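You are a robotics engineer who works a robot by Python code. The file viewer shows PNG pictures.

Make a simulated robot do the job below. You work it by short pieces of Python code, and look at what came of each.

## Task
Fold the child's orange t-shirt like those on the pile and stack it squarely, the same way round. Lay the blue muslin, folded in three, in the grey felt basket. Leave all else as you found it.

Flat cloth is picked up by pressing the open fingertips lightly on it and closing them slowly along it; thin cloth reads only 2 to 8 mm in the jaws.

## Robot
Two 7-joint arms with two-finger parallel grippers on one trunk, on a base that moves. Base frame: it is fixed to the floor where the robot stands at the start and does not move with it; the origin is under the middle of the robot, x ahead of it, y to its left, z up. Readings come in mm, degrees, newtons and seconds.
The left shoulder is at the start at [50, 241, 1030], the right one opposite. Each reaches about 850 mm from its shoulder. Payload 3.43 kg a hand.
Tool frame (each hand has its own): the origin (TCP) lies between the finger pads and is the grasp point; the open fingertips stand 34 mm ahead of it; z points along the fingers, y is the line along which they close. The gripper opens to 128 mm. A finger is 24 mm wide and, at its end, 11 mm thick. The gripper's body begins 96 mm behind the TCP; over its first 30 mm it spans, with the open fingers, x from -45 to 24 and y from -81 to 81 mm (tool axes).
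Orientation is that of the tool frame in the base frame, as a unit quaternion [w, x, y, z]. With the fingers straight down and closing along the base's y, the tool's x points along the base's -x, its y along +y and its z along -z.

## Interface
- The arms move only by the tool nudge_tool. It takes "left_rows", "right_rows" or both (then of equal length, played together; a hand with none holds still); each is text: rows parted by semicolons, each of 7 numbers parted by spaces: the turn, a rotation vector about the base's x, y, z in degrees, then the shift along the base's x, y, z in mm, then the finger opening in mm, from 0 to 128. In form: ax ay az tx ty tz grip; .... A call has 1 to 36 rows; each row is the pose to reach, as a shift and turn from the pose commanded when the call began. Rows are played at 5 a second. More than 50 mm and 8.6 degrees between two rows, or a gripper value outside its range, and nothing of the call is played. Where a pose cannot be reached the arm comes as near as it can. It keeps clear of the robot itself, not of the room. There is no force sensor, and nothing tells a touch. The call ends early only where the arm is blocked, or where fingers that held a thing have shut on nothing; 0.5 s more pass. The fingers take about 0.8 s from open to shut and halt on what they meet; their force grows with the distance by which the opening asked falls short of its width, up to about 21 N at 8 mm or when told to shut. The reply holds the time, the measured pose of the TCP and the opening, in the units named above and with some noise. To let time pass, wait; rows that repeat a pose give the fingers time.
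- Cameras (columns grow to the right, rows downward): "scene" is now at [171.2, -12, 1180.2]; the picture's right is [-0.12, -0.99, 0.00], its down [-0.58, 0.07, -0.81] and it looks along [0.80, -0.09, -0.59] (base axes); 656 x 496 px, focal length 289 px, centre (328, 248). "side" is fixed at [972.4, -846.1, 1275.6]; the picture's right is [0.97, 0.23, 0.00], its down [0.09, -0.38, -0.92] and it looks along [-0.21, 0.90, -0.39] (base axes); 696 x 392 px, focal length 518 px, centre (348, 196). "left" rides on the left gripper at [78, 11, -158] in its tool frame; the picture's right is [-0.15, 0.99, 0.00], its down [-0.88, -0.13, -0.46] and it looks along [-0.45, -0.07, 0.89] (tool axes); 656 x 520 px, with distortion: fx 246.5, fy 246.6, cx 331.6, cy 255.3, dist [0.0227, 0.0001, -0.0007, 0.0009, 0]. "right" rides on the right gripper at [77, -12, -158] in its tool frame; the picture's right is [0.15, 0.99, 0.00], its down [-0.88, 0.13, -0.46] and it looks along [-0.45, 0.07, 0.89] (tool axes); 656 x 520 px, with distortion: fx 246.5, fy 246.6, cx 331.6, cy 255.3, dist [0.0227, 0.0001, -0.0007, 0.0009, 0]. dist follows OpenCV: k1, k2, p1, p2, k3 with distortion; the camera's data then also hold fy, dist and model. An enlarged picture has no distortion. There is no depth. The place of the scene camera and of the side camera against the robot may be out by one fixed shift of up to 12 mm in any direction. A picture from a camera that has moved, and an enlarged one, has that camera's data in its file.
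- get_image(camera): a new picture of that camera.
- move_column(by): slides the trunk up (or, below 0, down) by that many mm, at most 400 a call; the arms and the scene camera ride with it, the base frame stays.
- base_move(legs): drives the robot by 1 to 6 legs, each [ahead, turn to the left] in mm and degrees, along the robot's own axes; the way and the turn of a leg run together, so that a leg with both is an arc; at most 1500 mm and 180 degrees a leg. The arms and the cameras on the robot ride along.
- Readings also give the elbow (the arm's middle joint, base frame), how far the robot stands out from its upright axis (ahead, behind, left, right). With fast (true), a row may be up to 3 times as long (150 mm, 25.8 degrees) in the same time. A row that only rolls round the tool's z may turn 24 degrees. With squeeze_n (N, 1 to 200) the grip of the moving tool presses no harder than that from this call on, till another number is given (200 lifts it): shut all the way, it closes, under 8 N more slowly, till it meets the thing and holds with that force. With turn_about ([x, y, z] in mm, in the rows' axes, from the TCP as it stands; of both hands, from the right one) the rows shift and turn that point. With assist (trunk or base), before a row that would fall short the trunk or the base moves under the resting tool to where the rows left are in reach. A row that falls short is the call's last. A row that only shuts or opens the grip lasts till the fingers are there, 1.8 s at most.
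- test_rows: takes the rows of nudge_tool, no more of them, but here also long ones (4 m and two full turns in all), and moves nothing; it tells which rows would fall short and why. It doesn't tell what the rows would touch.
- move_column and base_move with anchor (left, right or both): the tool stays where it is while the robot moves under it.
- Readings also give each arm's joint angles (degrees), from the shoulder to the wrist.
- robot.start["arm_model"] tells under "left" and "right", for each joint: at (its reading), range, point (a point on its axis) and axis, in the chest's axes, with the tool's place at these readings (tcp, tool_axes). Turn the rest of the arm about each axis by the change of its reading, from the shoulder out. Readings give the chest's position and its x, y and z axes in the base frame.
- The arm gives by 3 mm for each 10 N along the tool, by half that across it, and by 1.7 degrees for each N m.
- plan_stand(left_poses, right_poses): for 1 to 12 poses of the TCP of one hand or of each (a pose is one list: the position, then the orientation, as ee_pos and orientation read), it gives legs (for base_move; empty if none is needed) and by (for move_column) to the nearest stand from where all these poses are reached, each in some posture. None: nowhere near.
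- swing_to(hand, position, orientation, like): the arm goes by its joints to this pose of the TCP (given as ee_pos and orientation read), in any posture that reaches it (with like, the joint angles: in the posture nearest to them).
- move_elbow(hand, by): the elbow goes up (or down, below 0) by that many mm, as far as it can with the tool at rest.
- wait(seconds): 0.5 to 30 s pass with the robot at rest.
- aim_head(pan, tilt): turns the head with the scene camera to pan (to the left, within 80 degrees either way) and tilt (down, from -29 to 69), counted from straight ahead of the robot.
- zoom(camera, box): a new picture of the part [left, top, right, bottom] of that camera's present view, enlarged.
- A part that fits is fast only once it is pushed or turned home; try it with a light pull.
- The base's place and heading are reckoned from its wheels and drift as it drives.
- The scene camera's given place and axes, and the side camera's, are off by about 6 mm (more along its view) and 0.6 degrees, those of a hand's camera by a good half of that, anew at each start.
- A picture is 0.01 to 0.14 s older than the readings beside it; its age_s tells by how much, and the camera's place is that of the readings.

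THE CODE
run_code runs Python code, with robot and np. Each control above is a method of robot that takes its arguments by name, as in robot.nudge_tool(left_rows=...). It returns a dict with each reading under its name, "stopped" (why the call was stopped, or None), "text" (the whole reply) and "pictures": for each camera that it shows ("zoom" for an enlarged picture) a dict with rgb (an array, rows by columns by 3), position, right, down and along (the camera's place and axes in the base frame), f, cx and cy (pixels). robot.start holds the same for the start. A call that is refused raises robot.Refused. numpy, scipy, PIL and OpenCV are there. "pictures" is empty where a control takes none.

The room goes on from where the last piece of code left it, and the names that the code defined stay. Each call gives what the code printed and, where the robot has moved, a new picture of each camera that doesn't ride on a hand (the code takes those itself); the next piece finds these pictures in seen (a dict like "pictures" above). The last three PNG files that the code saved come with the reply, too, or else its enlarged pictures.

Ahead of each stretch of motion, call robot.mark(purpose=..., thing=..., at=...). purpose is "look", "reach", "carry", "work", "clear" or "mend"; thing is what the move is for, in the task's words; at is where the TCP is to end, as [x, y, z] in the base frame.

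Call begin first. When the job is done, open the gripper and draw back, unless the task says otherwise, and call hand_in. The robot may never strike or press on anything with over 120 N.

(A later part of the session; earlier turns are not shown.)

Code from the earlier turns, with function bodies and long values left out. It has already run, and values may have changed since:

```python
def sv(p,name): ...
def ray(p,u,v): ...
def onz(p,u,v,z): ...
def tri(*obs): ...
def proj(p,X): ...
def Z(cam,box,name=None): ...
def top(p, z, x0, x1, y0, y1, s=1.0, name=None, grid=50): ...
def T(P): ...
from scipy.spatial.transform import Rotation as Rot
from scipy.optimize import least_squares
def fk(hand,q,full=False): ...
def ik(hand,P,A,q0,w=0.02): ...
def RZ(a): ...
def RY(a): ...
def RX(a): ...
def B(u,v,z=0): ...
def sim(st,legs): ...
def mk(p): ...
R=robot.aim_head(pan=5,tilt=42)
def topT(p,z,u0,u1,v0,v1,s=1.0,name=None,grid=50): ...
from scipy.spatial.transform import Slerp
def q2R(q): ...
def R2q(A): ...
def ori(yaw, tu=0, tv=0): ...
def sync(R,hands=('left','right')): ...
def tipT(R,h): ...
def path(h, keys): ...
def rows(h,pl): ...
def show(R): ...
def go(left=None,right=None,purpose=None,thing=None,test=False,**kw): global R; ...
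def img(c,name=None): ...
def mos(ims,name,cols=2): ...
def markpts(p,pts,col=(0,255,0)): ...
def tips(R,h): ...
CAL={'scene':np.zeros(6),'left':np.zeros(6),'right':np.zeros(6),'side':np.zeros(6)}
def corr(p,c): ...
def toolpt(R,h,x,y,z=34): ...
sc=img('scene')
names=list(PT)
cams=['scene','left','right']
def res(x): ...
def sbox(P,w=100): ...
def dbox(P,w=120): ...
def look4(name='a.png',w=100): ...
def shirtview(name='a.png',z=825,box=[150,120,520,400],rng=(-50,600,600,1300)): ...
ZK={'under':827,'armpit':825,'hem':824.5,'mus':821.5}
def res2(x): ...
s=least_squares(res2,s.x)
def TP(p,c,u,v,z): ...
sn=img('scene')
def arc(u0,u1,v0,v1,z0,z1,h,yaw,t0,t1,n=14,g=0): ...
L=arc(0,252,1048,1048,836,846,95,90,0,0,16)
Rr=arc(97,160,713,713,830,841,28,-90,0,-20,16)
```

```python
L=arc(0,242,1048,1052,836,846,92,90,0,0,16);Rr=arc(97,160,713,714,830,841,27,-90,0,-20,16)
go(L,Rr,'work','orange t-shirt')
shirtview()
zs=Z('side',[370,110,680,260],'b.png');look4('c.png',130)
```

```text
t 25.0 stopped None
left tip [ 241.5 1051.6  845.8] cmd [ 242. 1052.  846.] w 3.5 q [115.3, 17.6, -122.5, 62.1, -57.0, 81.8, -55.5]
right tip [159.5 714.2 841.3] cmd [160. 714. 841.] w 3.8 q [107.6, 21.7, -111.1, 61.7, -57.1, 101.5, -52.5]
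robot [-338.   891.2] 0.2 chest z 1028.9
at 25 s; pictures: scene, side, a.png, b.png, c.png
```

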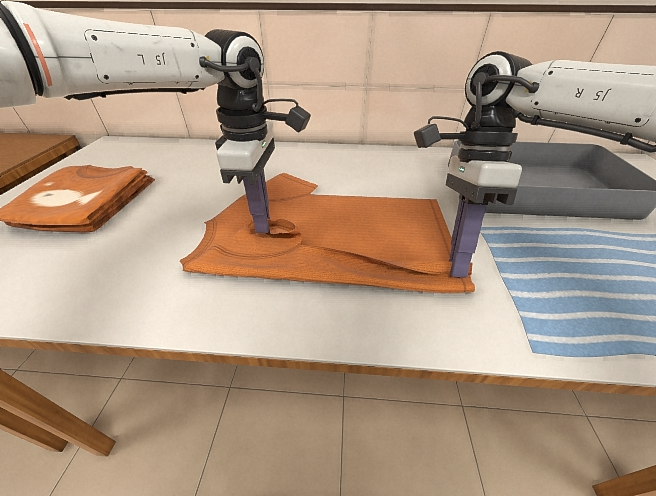

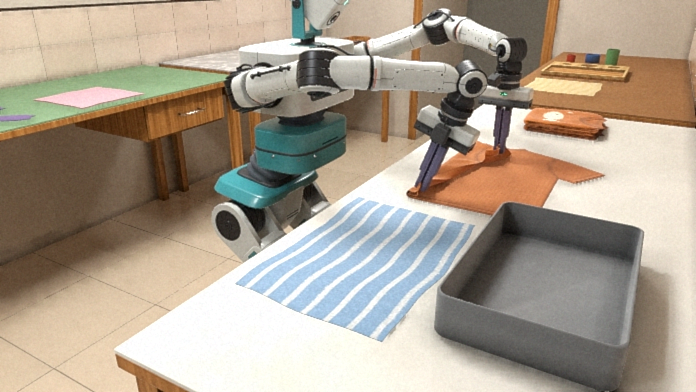

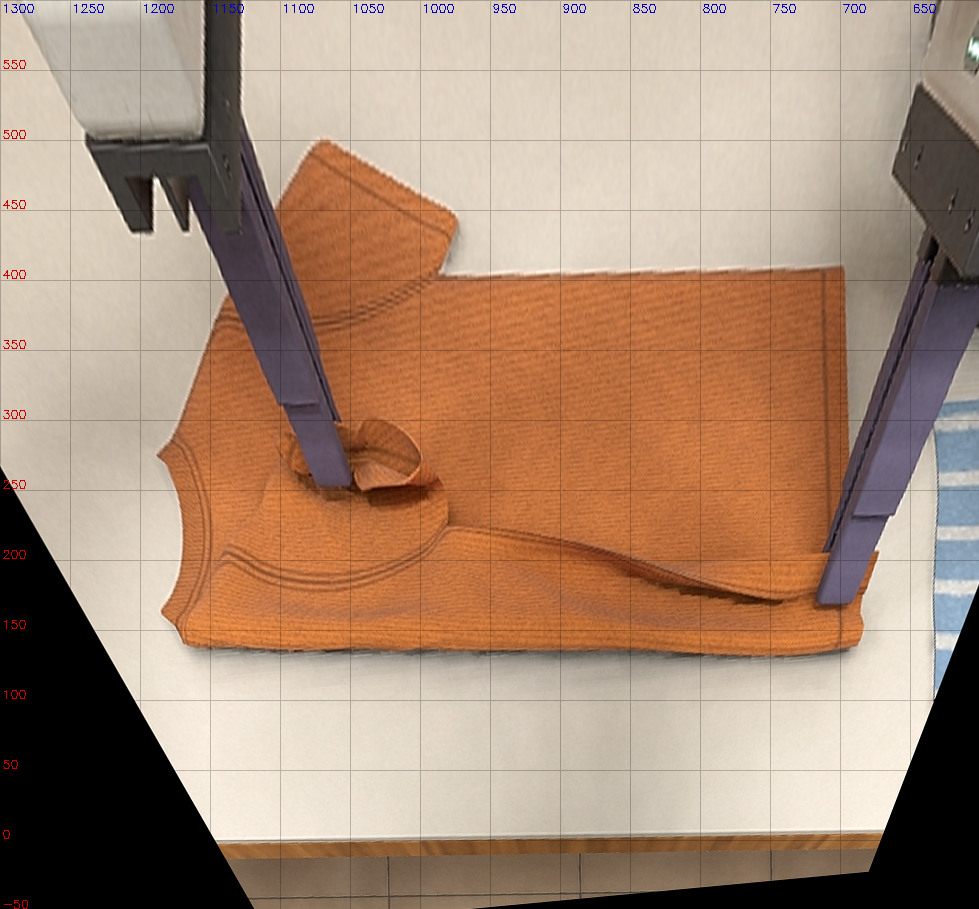

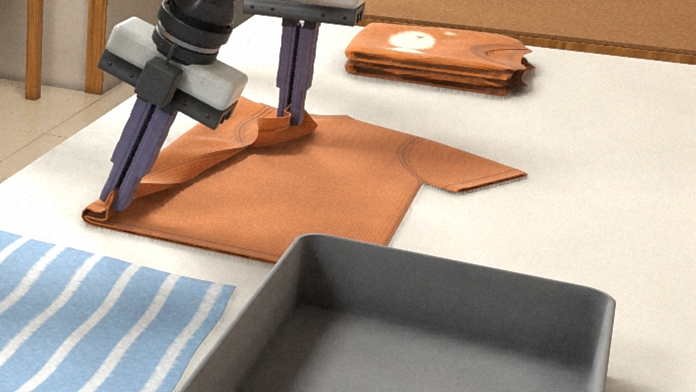

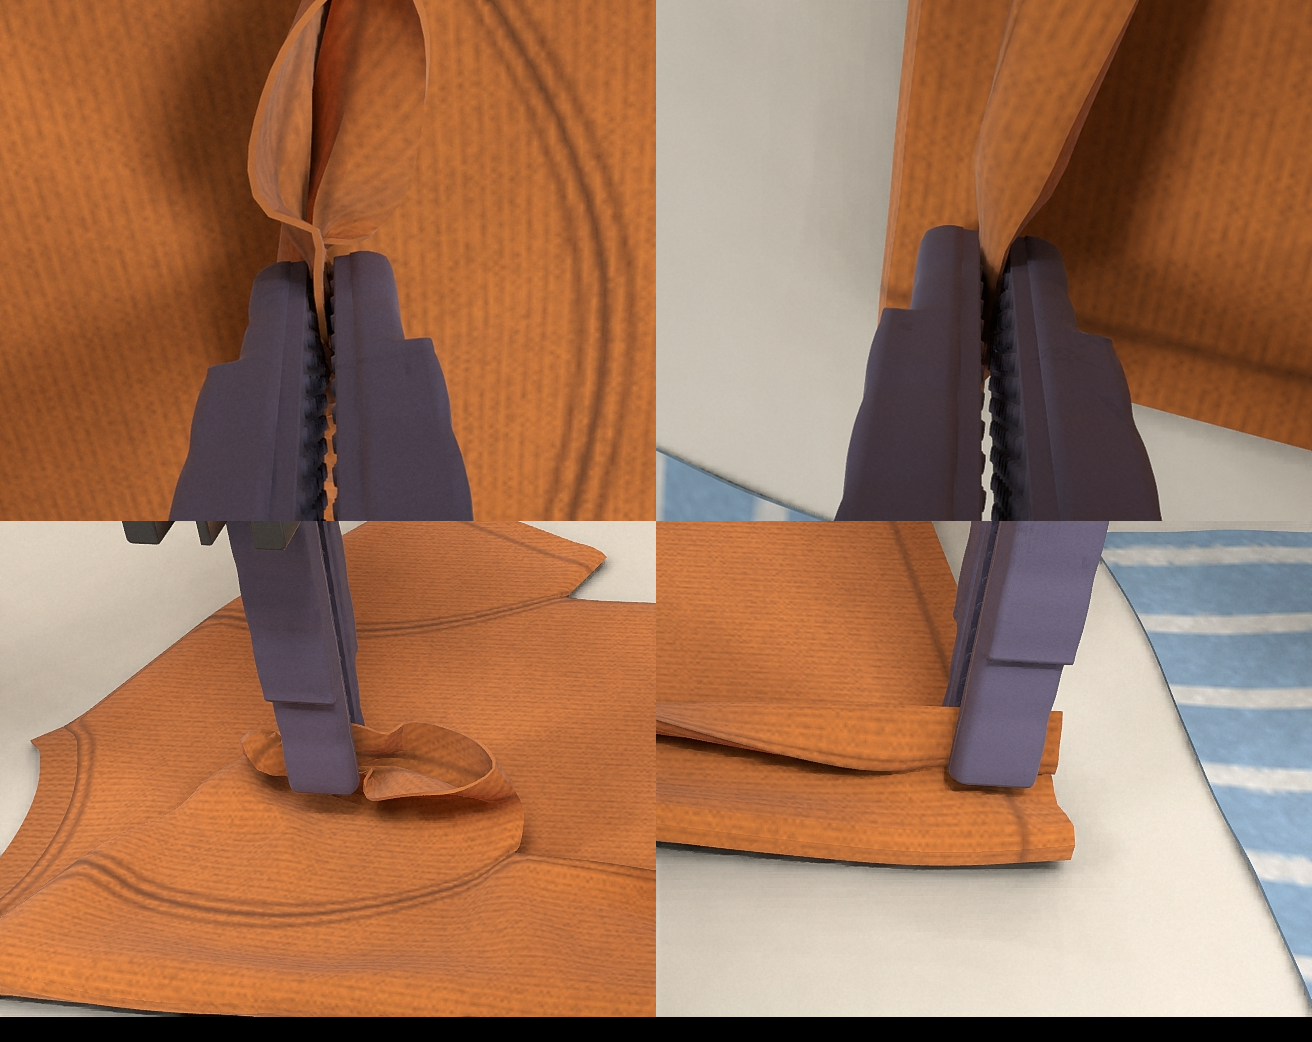

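```python
go([(3,(224,1052,839),ori(90),0)],[(3,(170,714,839),ori(-90,-20),0)],'work','orange t-shirt')
go([(3,(238,1052,843),ori(90),36),(6,(262,1052,866),ori(90),44),(9,(275,1056,910),ori(90),44)],
   [(3,(184,714,846),ori(-90,-16),36),(6,(212,714,864),ori(-90,-8),44),(9,(240,716,910),ori(-90,0),44)],'clear','orange t-shirt')
shirtview()
zs=Z('side',[370,110,680,260],'b.png')
```

```text
t 26.2 stopped None
left tip [ 223.7 1051.9  839.2] cmd [ 224. 1052.  839.] w 3.5 q [116.8, 20.4, -122.9, 69.3, -57.9, 79.6, -52.0]
right tip [169.5 713.8 838.8] cmd [170. 714. 839.] w 3.8 q [106.6, 20.0, -111.1, 57.8, -57.5, 102.1, -54.5]
robot [-338.   891.2] 0.2 chest z 1028.9
t 28.6 stopped None
left tip [ 275.1 1055.9  910.2] cmd [ 275. 1056.  910.] w 44.5 q [114.5, 9.4, -119.4, 39.6, -56.1, 93.8, -65.6]
right tip [240.  716.1 910.7] cmd [240. 716. 910.] w 44.2 q [115.7, 20.5, -110.1, 58.7, -64.0, 93.8, -54.6]
robot [-338.   891.2] 0.2 chest z 1029.6
at 29 s; pictures: scene, side, a.png, b.png
```

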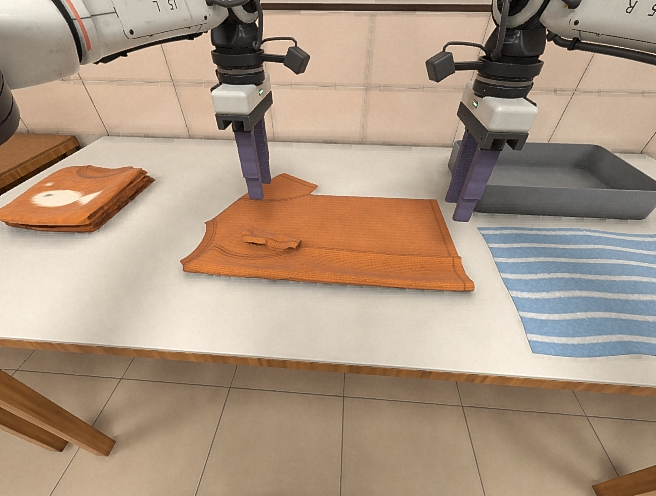

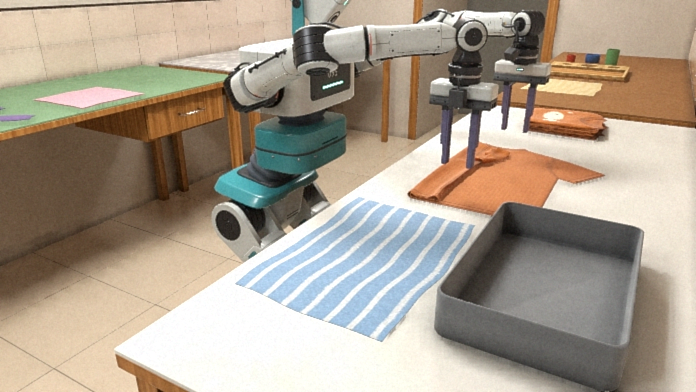

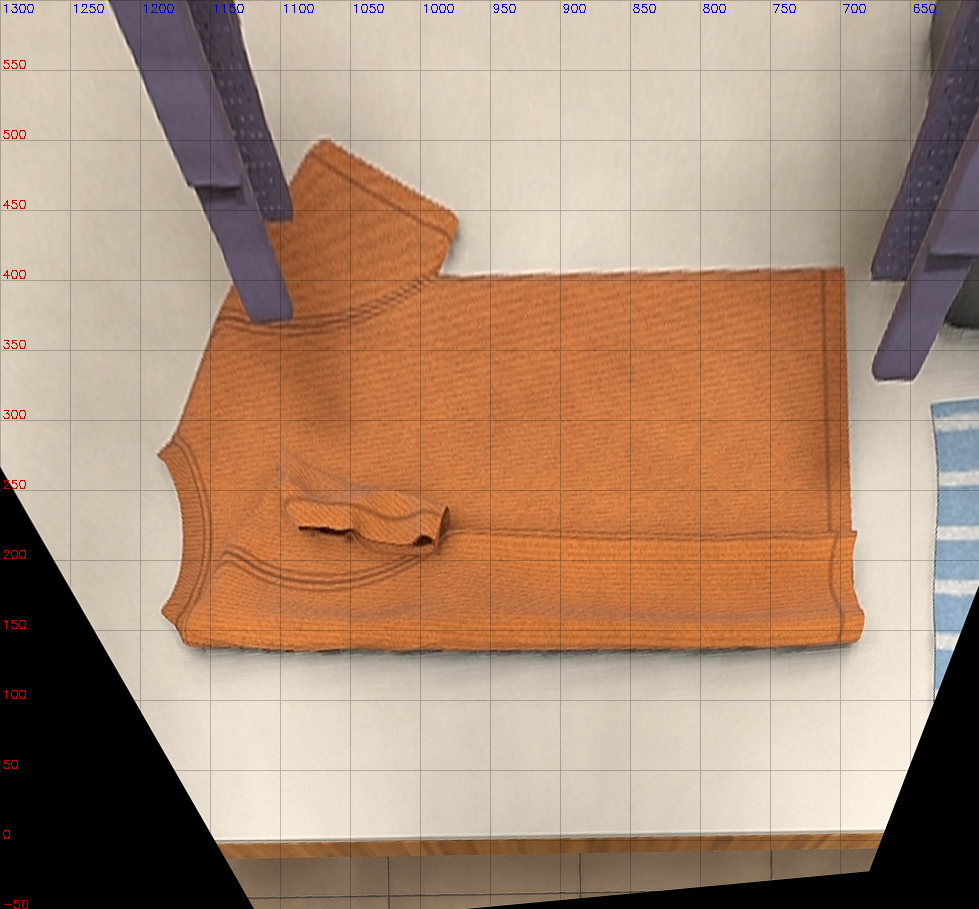

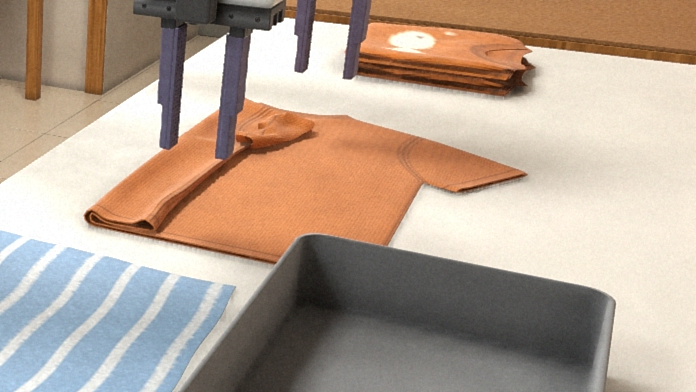

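```python
pl=img('left','b.png')
a=Z('scene',[220,205,330,288]);b=Z('side',[450,135,520,175]);c=Z('left',[330,140,490,267]);d=Z('side',[400,165,470,205])
mos([a['rgb'],b['rgb'],c['rgb'],d['rgb']],'a.png')
topT(corr(pl,'left'),835,100,400,900,1220,3,'c.png',25);
```

```text
at 29 s; pictures: b.png, a.png, c.png
```

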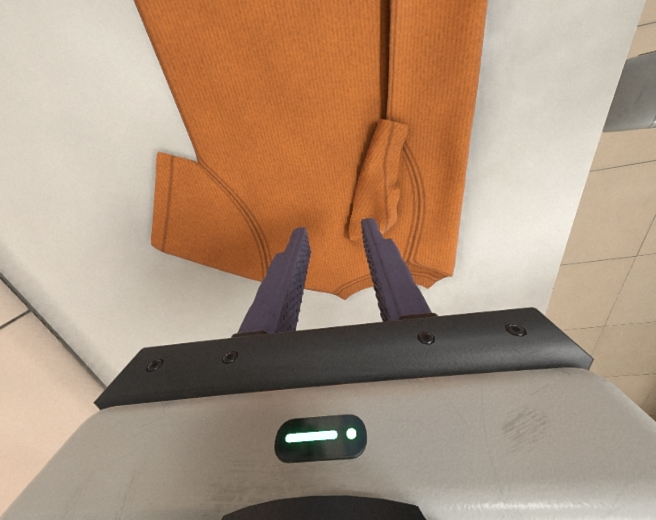

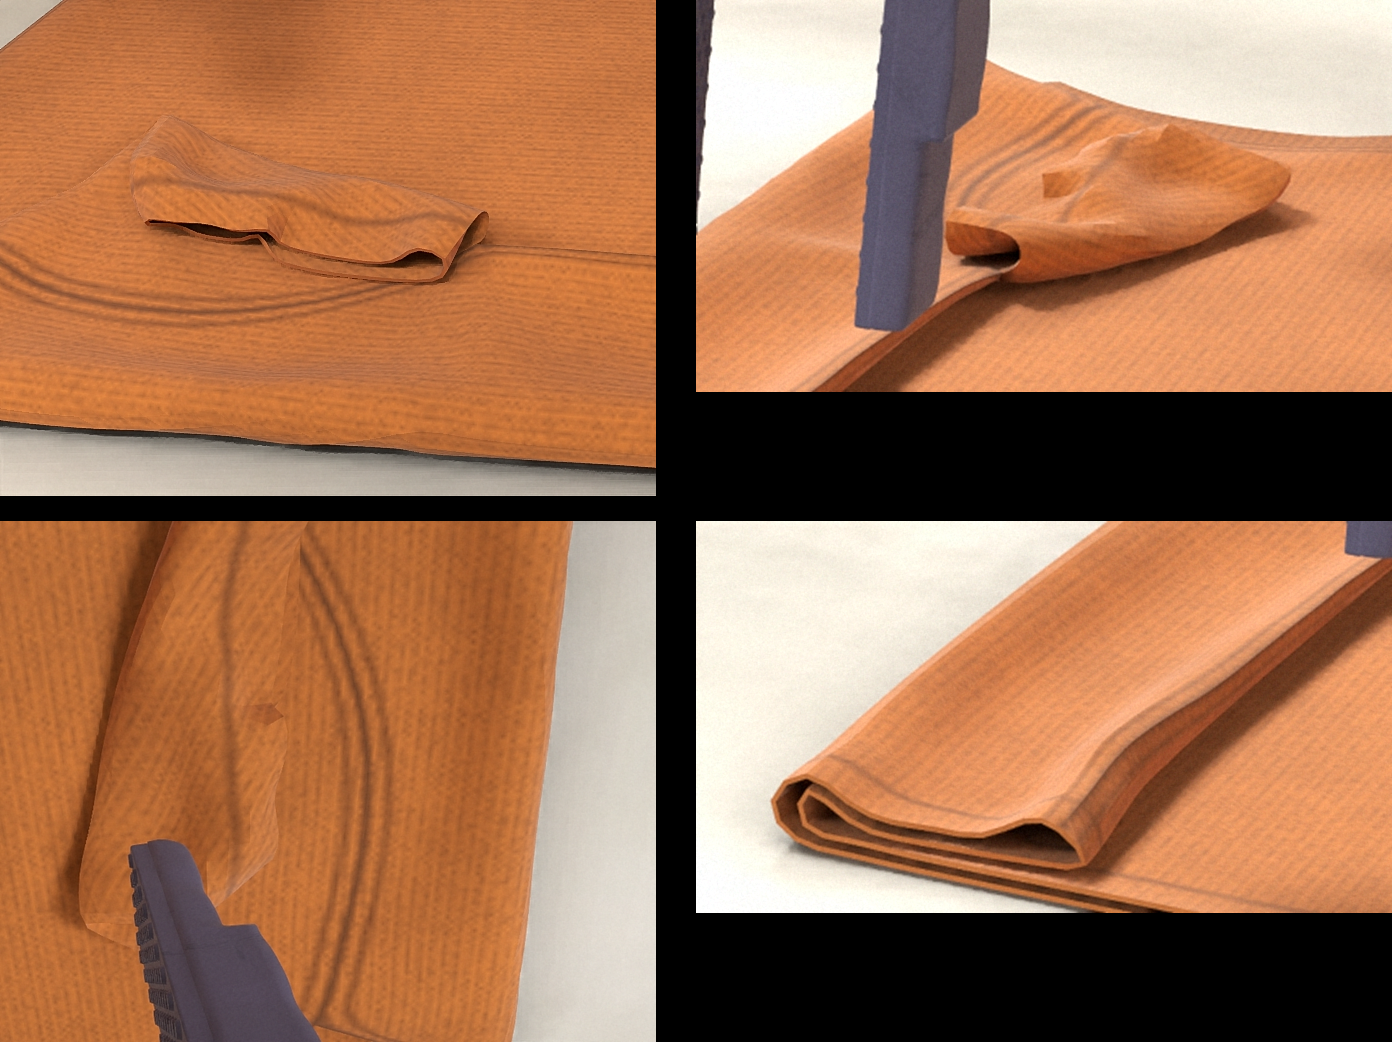

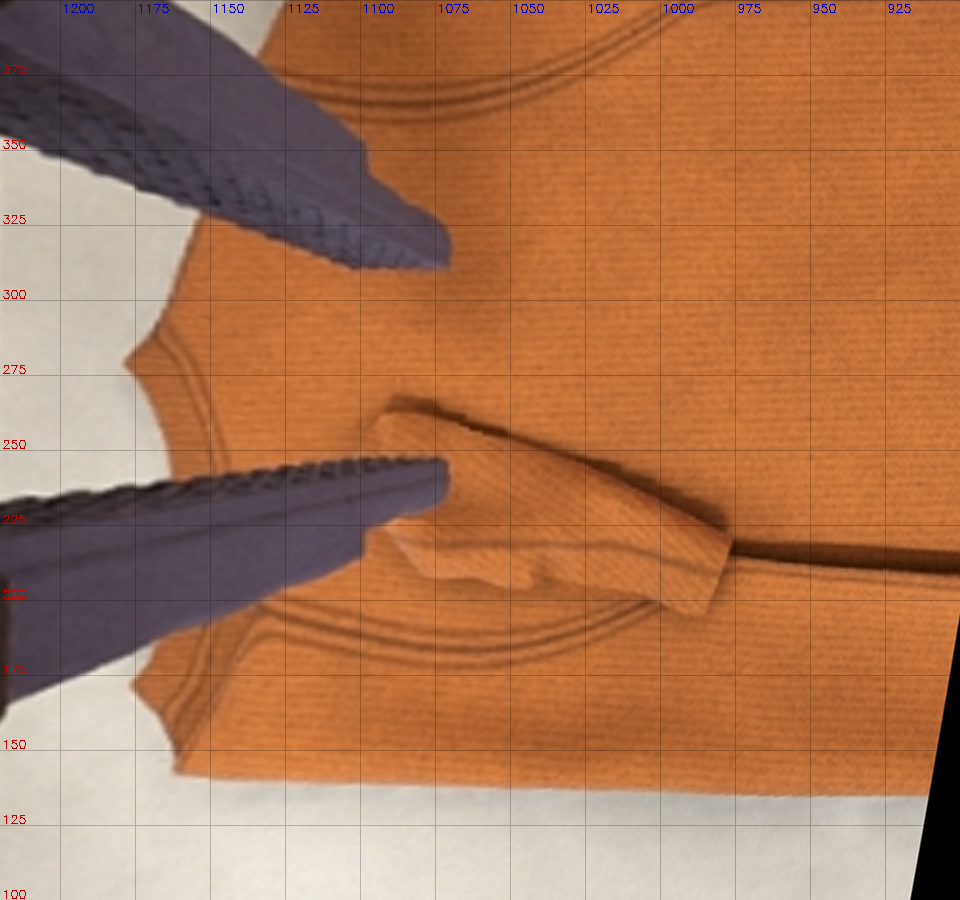

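```python
A_=corr(a,'scene');C_=corr(c,'left')
for nm,p1,p2 in [('kink',(270,234),(283,716-521)),('far loop corner',(165,115),(85,915-521))]:
    X,e=tri((A_,*p1),(C_,*p2));print(nm,T(X),e)
sn=corr(img('scene'),'scene');P_=corr(pl,'left')
X,e=tri((A_,443,281),(P_,403,150));print('under corner',T(X),e)
X,e=tri((sn,182,263),(P_,454,276));print('shoulder fold',T(X),e)
X,e=tri((sn,205,221),(P_,343,300));print('collar far',T(X),e)
L=[(5,(186,1044,862),ori(90),0),(7,(182,1042,835),ori(90),0),(8,(190,1042,834),ori(90),0),(14,(285,1036,834),ori(90,4),0),(16,(306,1036,850),ori(90,8),10),(19,(312,1040,890),ori(90,8),40)]
go(L,test=True)
```

```text
kink [ 206.  1040.8  839. ] [0.1, 0.1]
far loop corner [ 261.4 1088.9  838.1] [1.3, 1.3]
under corner [200.1 997.  829.9] [9.6, 9.6]
shoulder fold [ 141.9 1161.7  841.1] [3.4, 3.4]
collar far [ 282.6 1189.   822.9] [1.1, 1.1]
every row is in reach
at 29 s; pictures: scene, side
```

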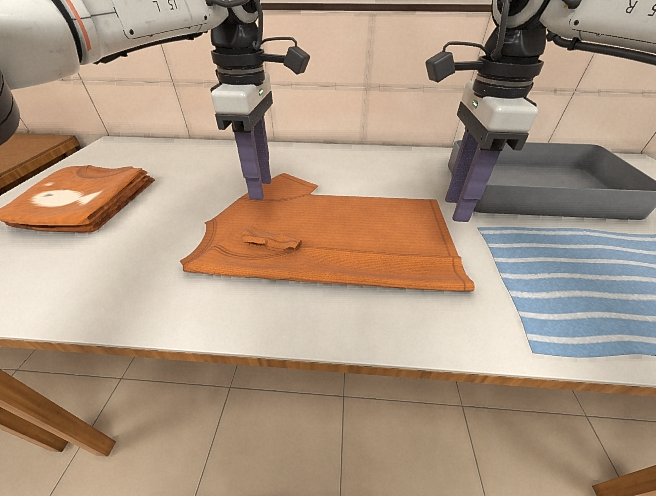

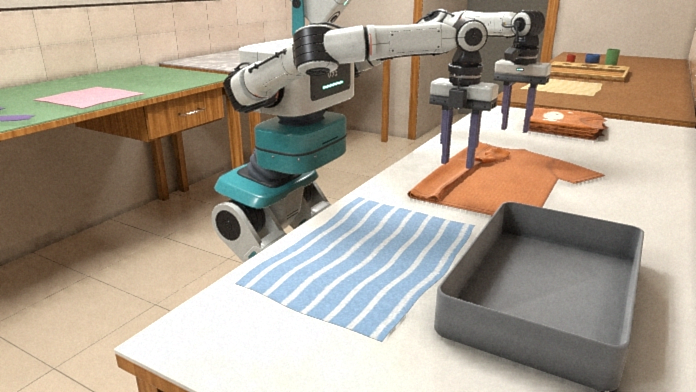

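```python
L=[(5,(186,1044,862),ori(90),0),(7,(182,1042,835),ori(90),0),(8,(190,1042,833),ori(90),0),(14,(280,1036,833.5),ori(90,4),0),(16,(304,1036,846),ori(90,8),0),(19,(312,1040,895),ori(90,8),30)]
go(L,None,'mend','orange t-shirt')
shirtview()
pl=img('left','b.png');b=Z('side',[410,125,560,215],'c.png')
```

```text
t 32.8 stopped None
left tip [ 311.7 1039.8  895.1] cmd [ 312. 1040.  895.] w 30.1 q [113.1, 8.3, -119.5, 40.7, -59.5, 84.8, -63.4]
right tip [240.  716.  910.1] cmd [240. 716. 910.] w 44.2 q [115.6, 20.5, -110.2, 58.7, -64.0, 93.8, -54.6]
robot [-338.   891.2] 0.2 chest z 1029.5
at 33 s; pictures: scene, side, a.png, b.png, c.png
```

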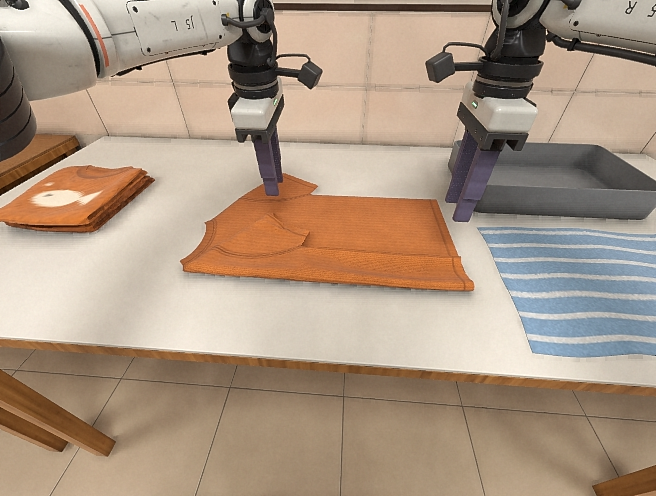

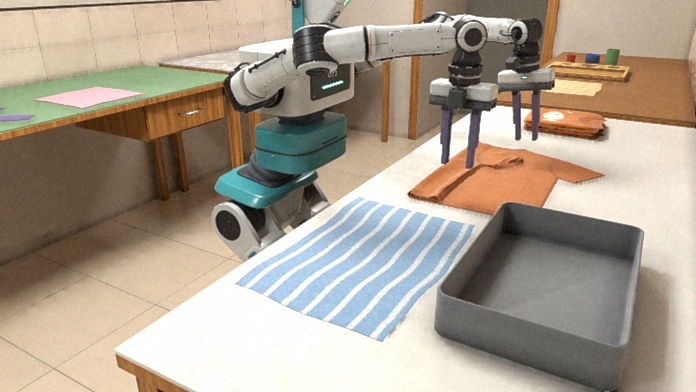

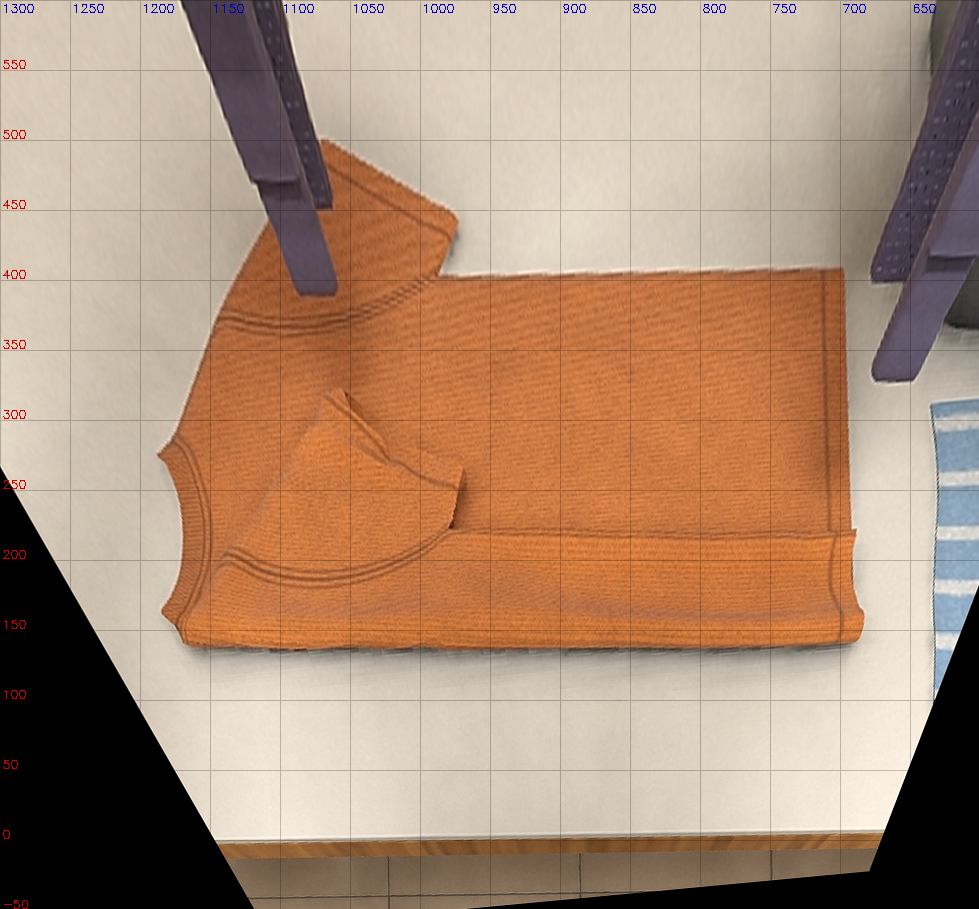

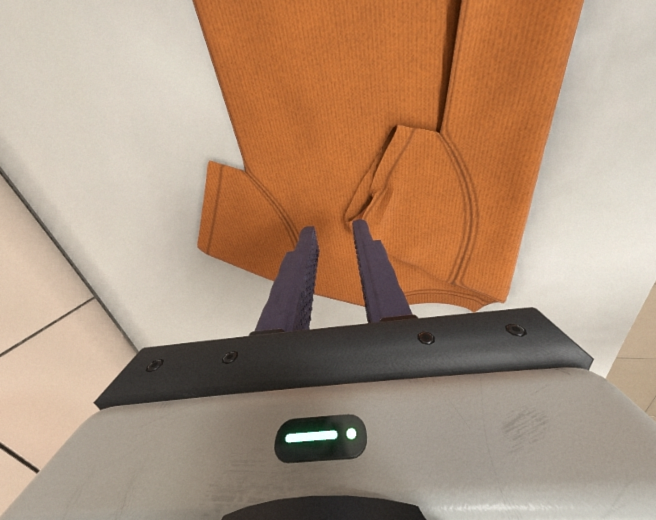

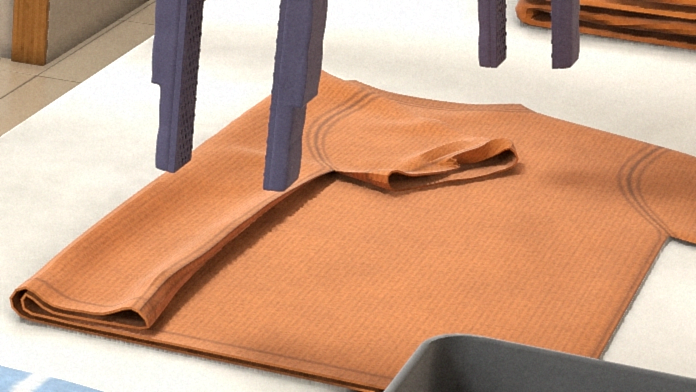

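```python
robot.mark(purpose='reach',thing='orange t-shirt',at=B(476,1040,929).round(1).tolist())
R=robot.base_move(legs=[[165,0]]);sync(R);show(R);print(R['stands out'])
R=robot.aim_head(pan=0,tilt=52)
shirtview(box=[60,70,600,480])
pl=img('left');pr=img('right')
a_=topT(corr(pl,'left'),825,250,560,900,1220,2,None,25);b_=topT(corr(pr,'right'),825,250,560,600,920,2,None,25);mos([a_,b_],'b.png')
```

```text
t 34.5 stopped None
left tip [ 477.2 1043.3  894.4] cmd [ 477.2 1043.3  894.4] w 30.1 q [113.1, 8.3, -119.5, 40.8, -59.6, 84.7, -63.3]
right tip [406.3 719.2 909.8] cmd [406.3 719.2 909.8] w 44.2 q [115.6, 20.5, -110.2, 58.8, -64.0, 93.8, -54.6]
robot [-170.6  887.4] 0.7 chest z 1029.5
[700.0, 280.0, 340.0, 400.0]
at 36 s; pictures: scene, side, a.png, b.png
```

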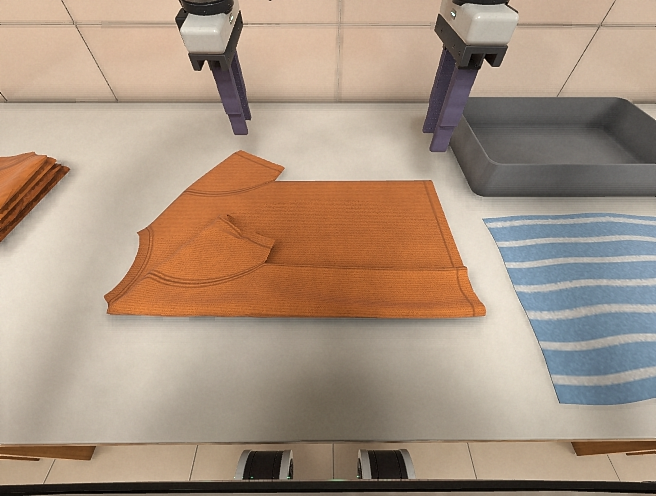

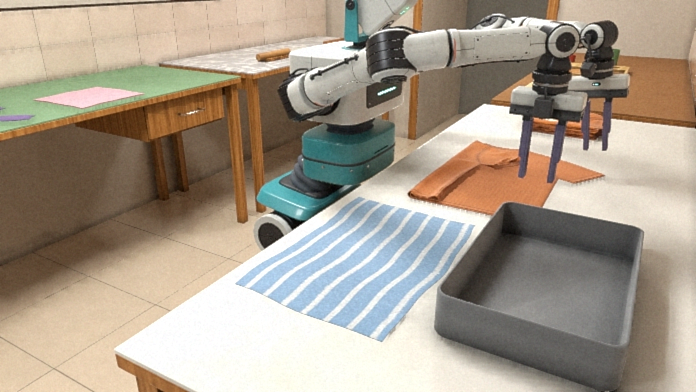

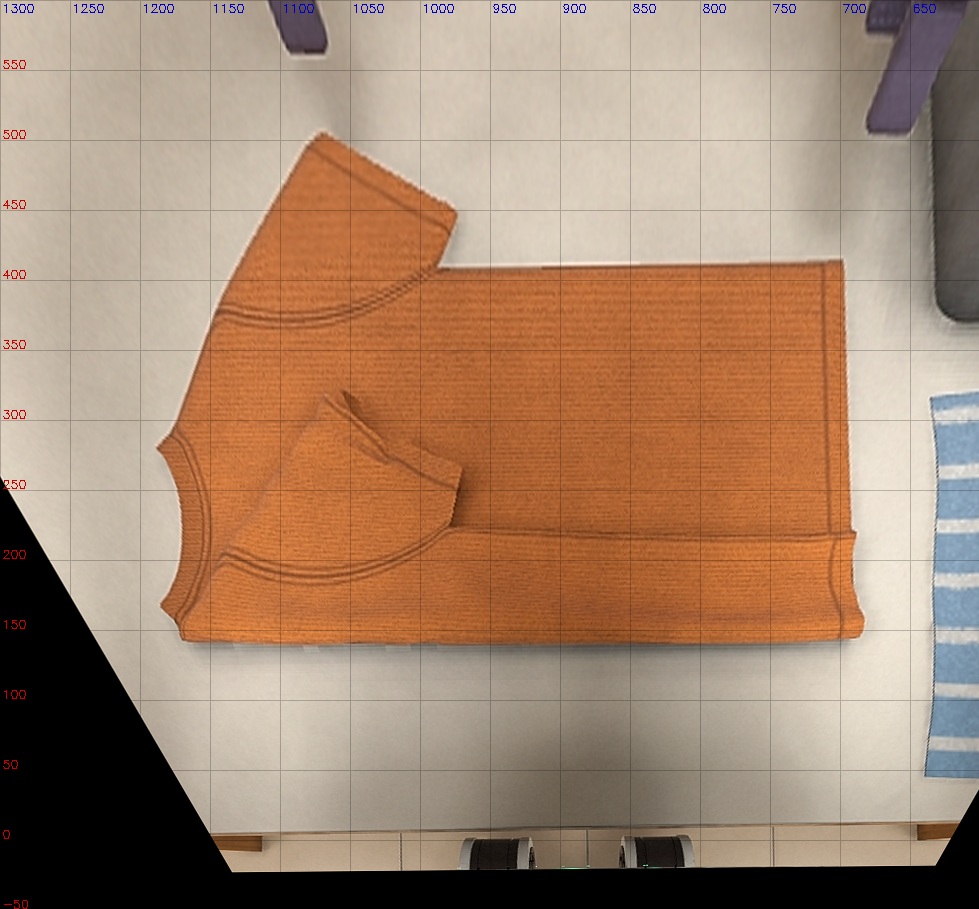

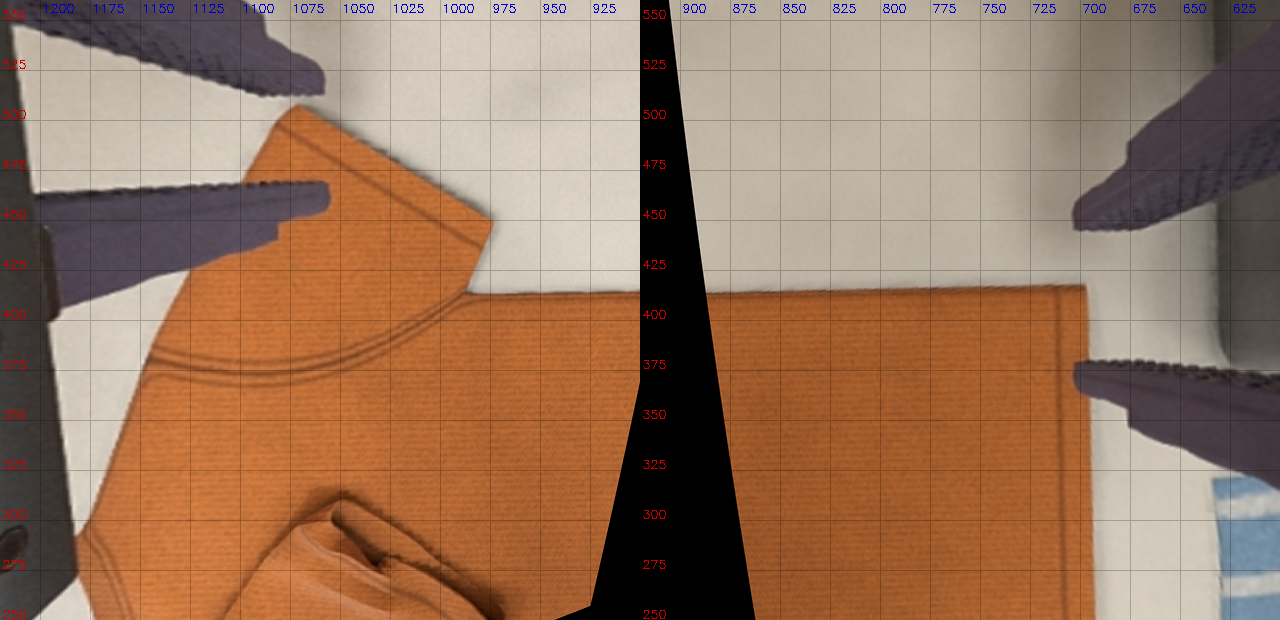

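```python
oL=ori(59,-1.5,1);oR=ori(-90,-2)
L=[(5,(467.5,1037,836),oL,44),(8,(467.5,1037,820),oL,44)];Rr=[(5,(400,720,836),oR,44),(8,(400,720,820),oR,44)]
r=go(L,Rr,test=True)
if 'every row' in r['text']:
    go(L,Rr,'reach','orange t-shirt');look4('a.png')
```

```text
every row is in reach
t 37.7 stopped None
left tip [ 467.  1037.1  821.9] cmd [ 467.5 1037.   820. ] w 44.2 q [99.2, -3.7, -118.3, 14.2, -60.4, 94.3, -105.6]
right tip [400.3 720.  821.8] cmd [400. 720. 820.] w 44.2 q [108.1, 22.7, -111.9, 64.8, -67.3, 85.8, -51.7]
robot [-173.5  887.4] 0.3 chest z 1029.6
at 38 s; pictures: scene, side, a.png
```

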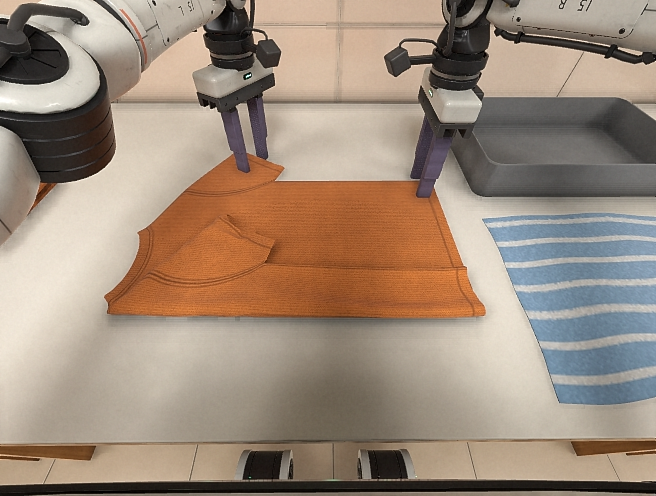

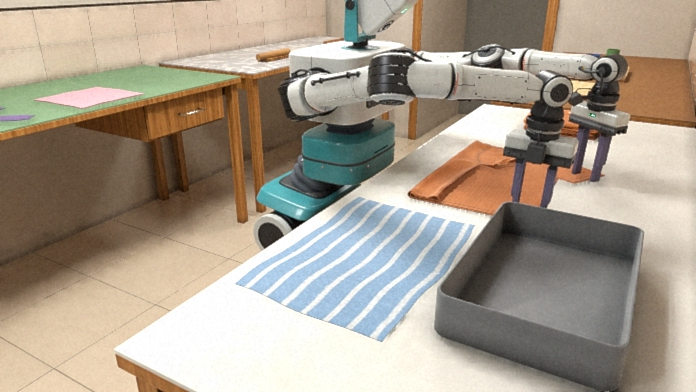

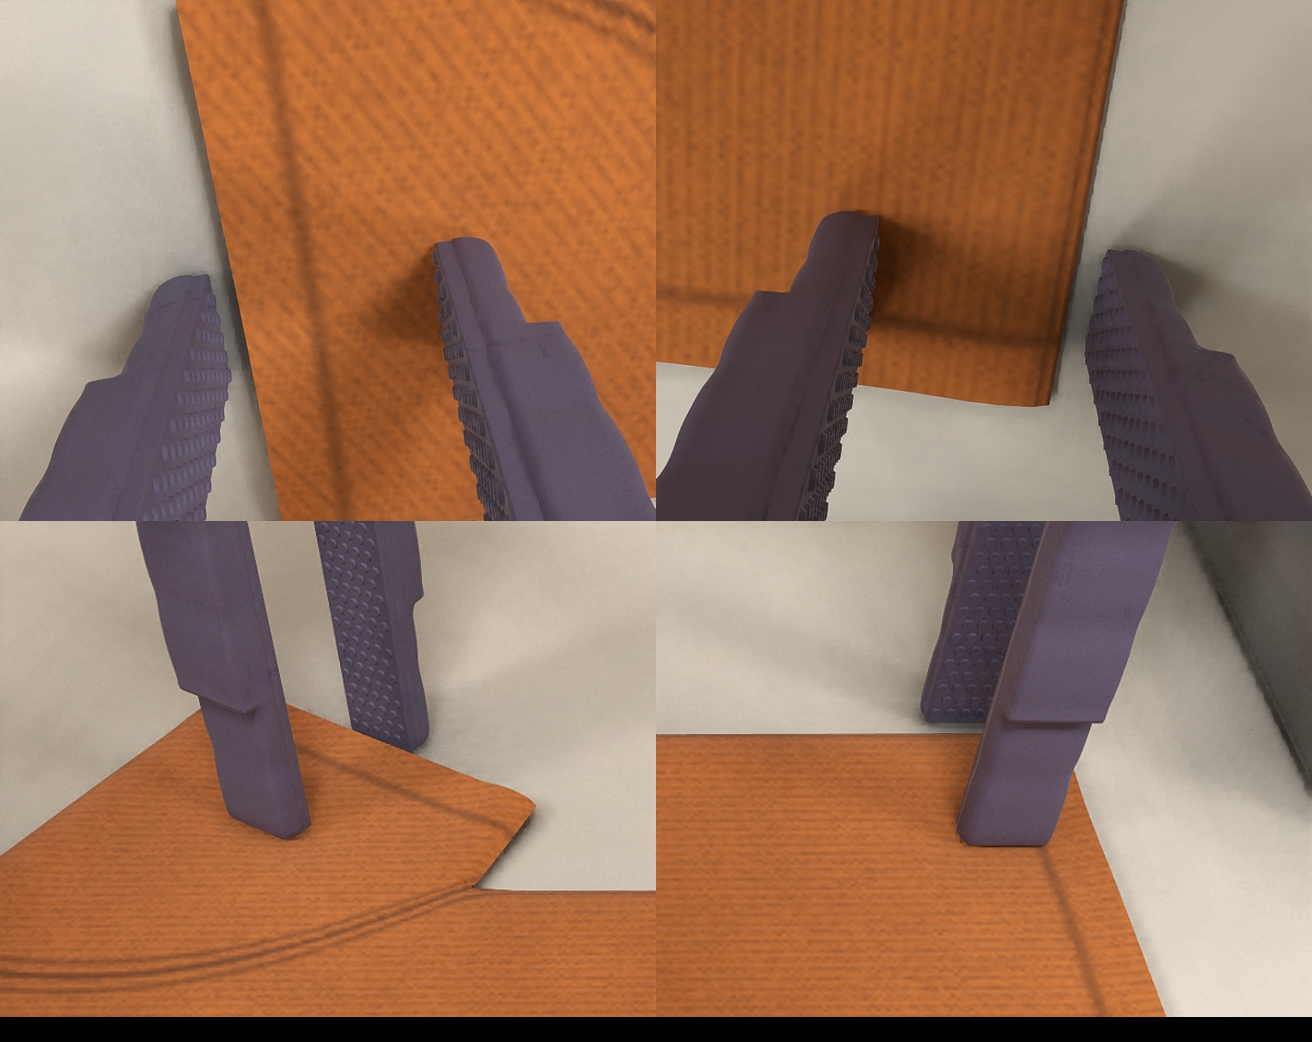

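```python
def pinch(p0,p1,o,w0,n=7):
    p0=np.array(p0,float);p1=np.array(p1,float)
    return [(i,tuple(p0+(p1-p0)*i/n),o,w0*(1-i/n)) for i in range(1,n+1)]
go(pinch((467.5,1037,820),(450.5,1047.4,820),oL,44),pinch((400,720,820),(380,720,820),oR,44),'reach','orange t-shirt')
look4('a.png');shirtview('b.png',box=[60,70,600,480]);
```

```text
t 39.5 stopped None
left tip [ 451.2 1046.9  822.7] cmd [ 450.5 1047.4  820. ] w 6.4 q [104.6, 6.8, -118.0, 36.7, -60.7, 88.6, -96.4]
right tip [380.7 720.1 822.3] cmd [380. 720. 820.] w 3.5 q [109.6, 26.0, -111.9, 72.3, -67.9, 84.7, -47.8]
robot [-173.5  887.4] 0.3 chest z 1029.5
at 39 s; pictures: scene, side, a.png, b.png
```

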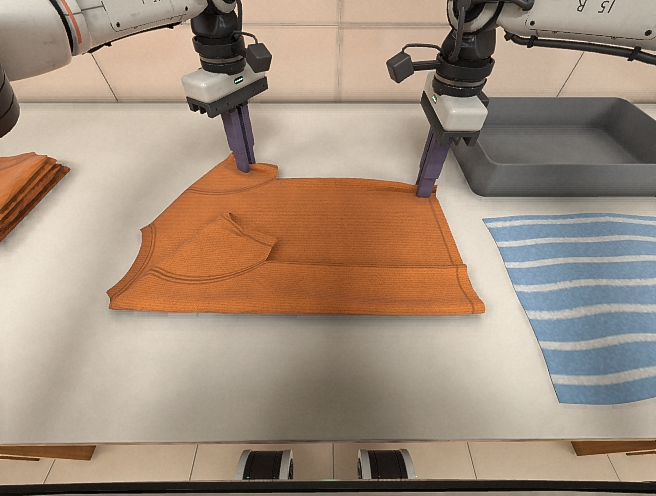

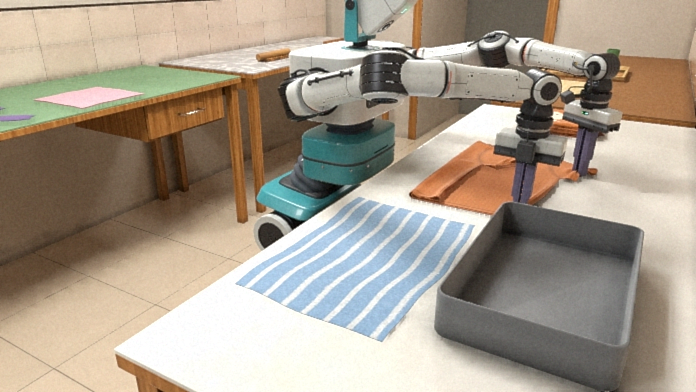

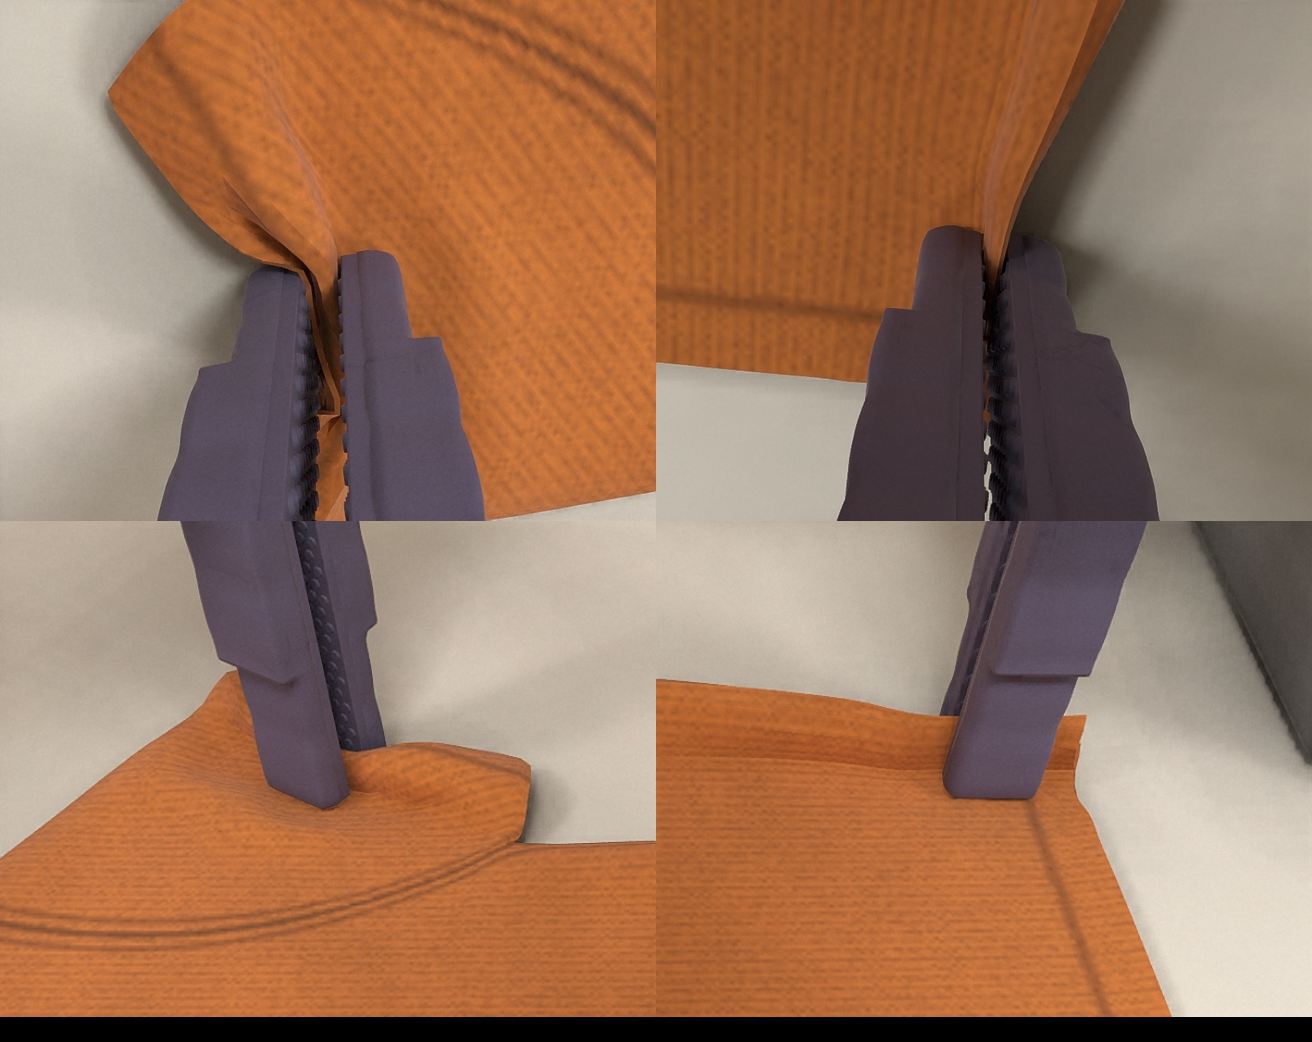

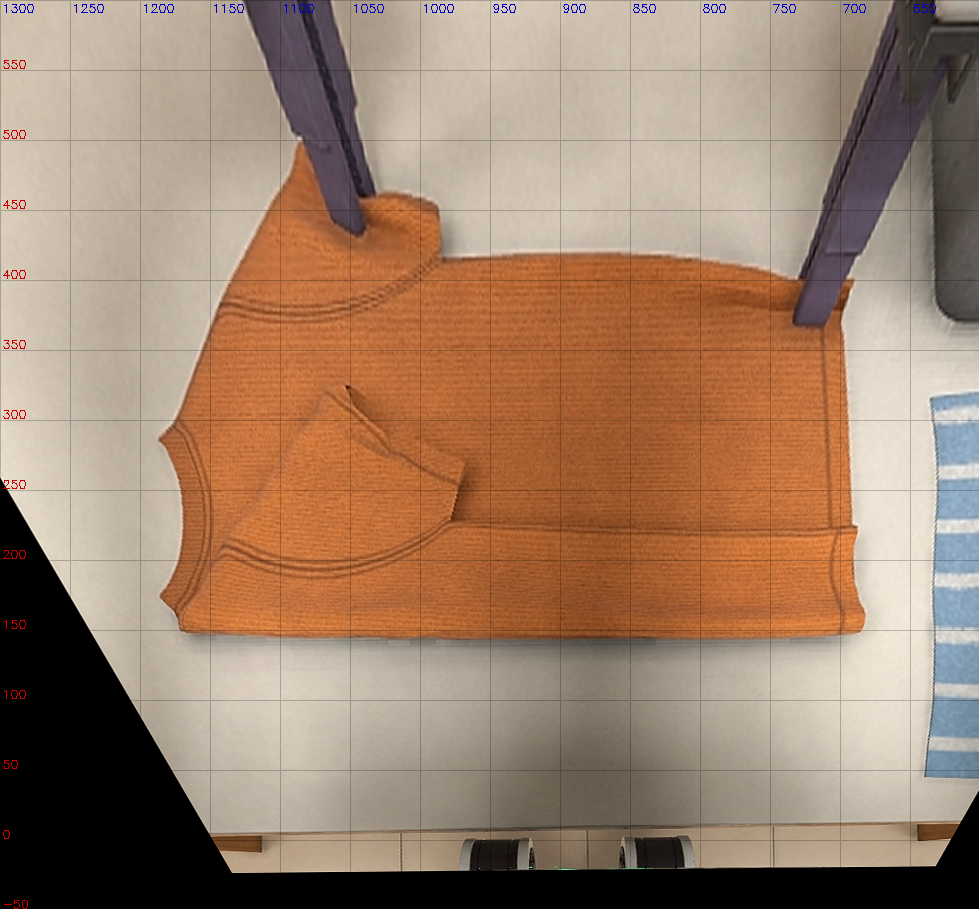

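```python
def arc2(p0,p1,h,o0,o1,n=14,g=0):
    K=[];p0=np.array(p0,float);p1=np.array(p1,float);sl=Slerp([0,1],Rot.from_matrix([o0,o1]))
    for i in range(1,n+1):
        s=i/n;s=0.6*s+0.4*(3*s*s-2*s**3);a=np.pi*s;f=(1-np.cos(a))/2
        p=p0+(p1-p0)*f;p[2]+=h*np.sin(a)
        K.append((i,tuple(p),sl(min(s,1)).as_matrix(),g))
    return K
L=arc2((450.5,1047.4,824),(240,1046,848),82,oL,ori(112,20),16);Rr=arc2((380,720,824),(303,719,841),30,oR,ori(-90,25),16)
r=go(L,Rr,test=True)
if 'every row' in r['text']:
    go(L,Rr,'work','orange t-shirt');look4('a.png',150);shirtview('b.png',z=830,box=[60,70,600,480]);Z('side',[400,115,600,228],'c.png')
```

```text
every row is in reach
t 43.1 stopped None
left tip [ 239.9 1046.   847.9] cmd [ 240. 1046.  848.] w 4.2 q [139.3, 37.3, -127.0, 130.2, -82.6, 61.7, 14.7]
right tip [303.4 719.5 841.5] cmd [303. 719. 841.] w 3.2 q [125.4, 44.1, -118.2, 124.1, -95.4, 68.5, -10.4]
robot [-173.5  887.4] 0.3 chest z 1029.1
at 43 s; pictures: scene, side, a.png, b.png, c.png
```

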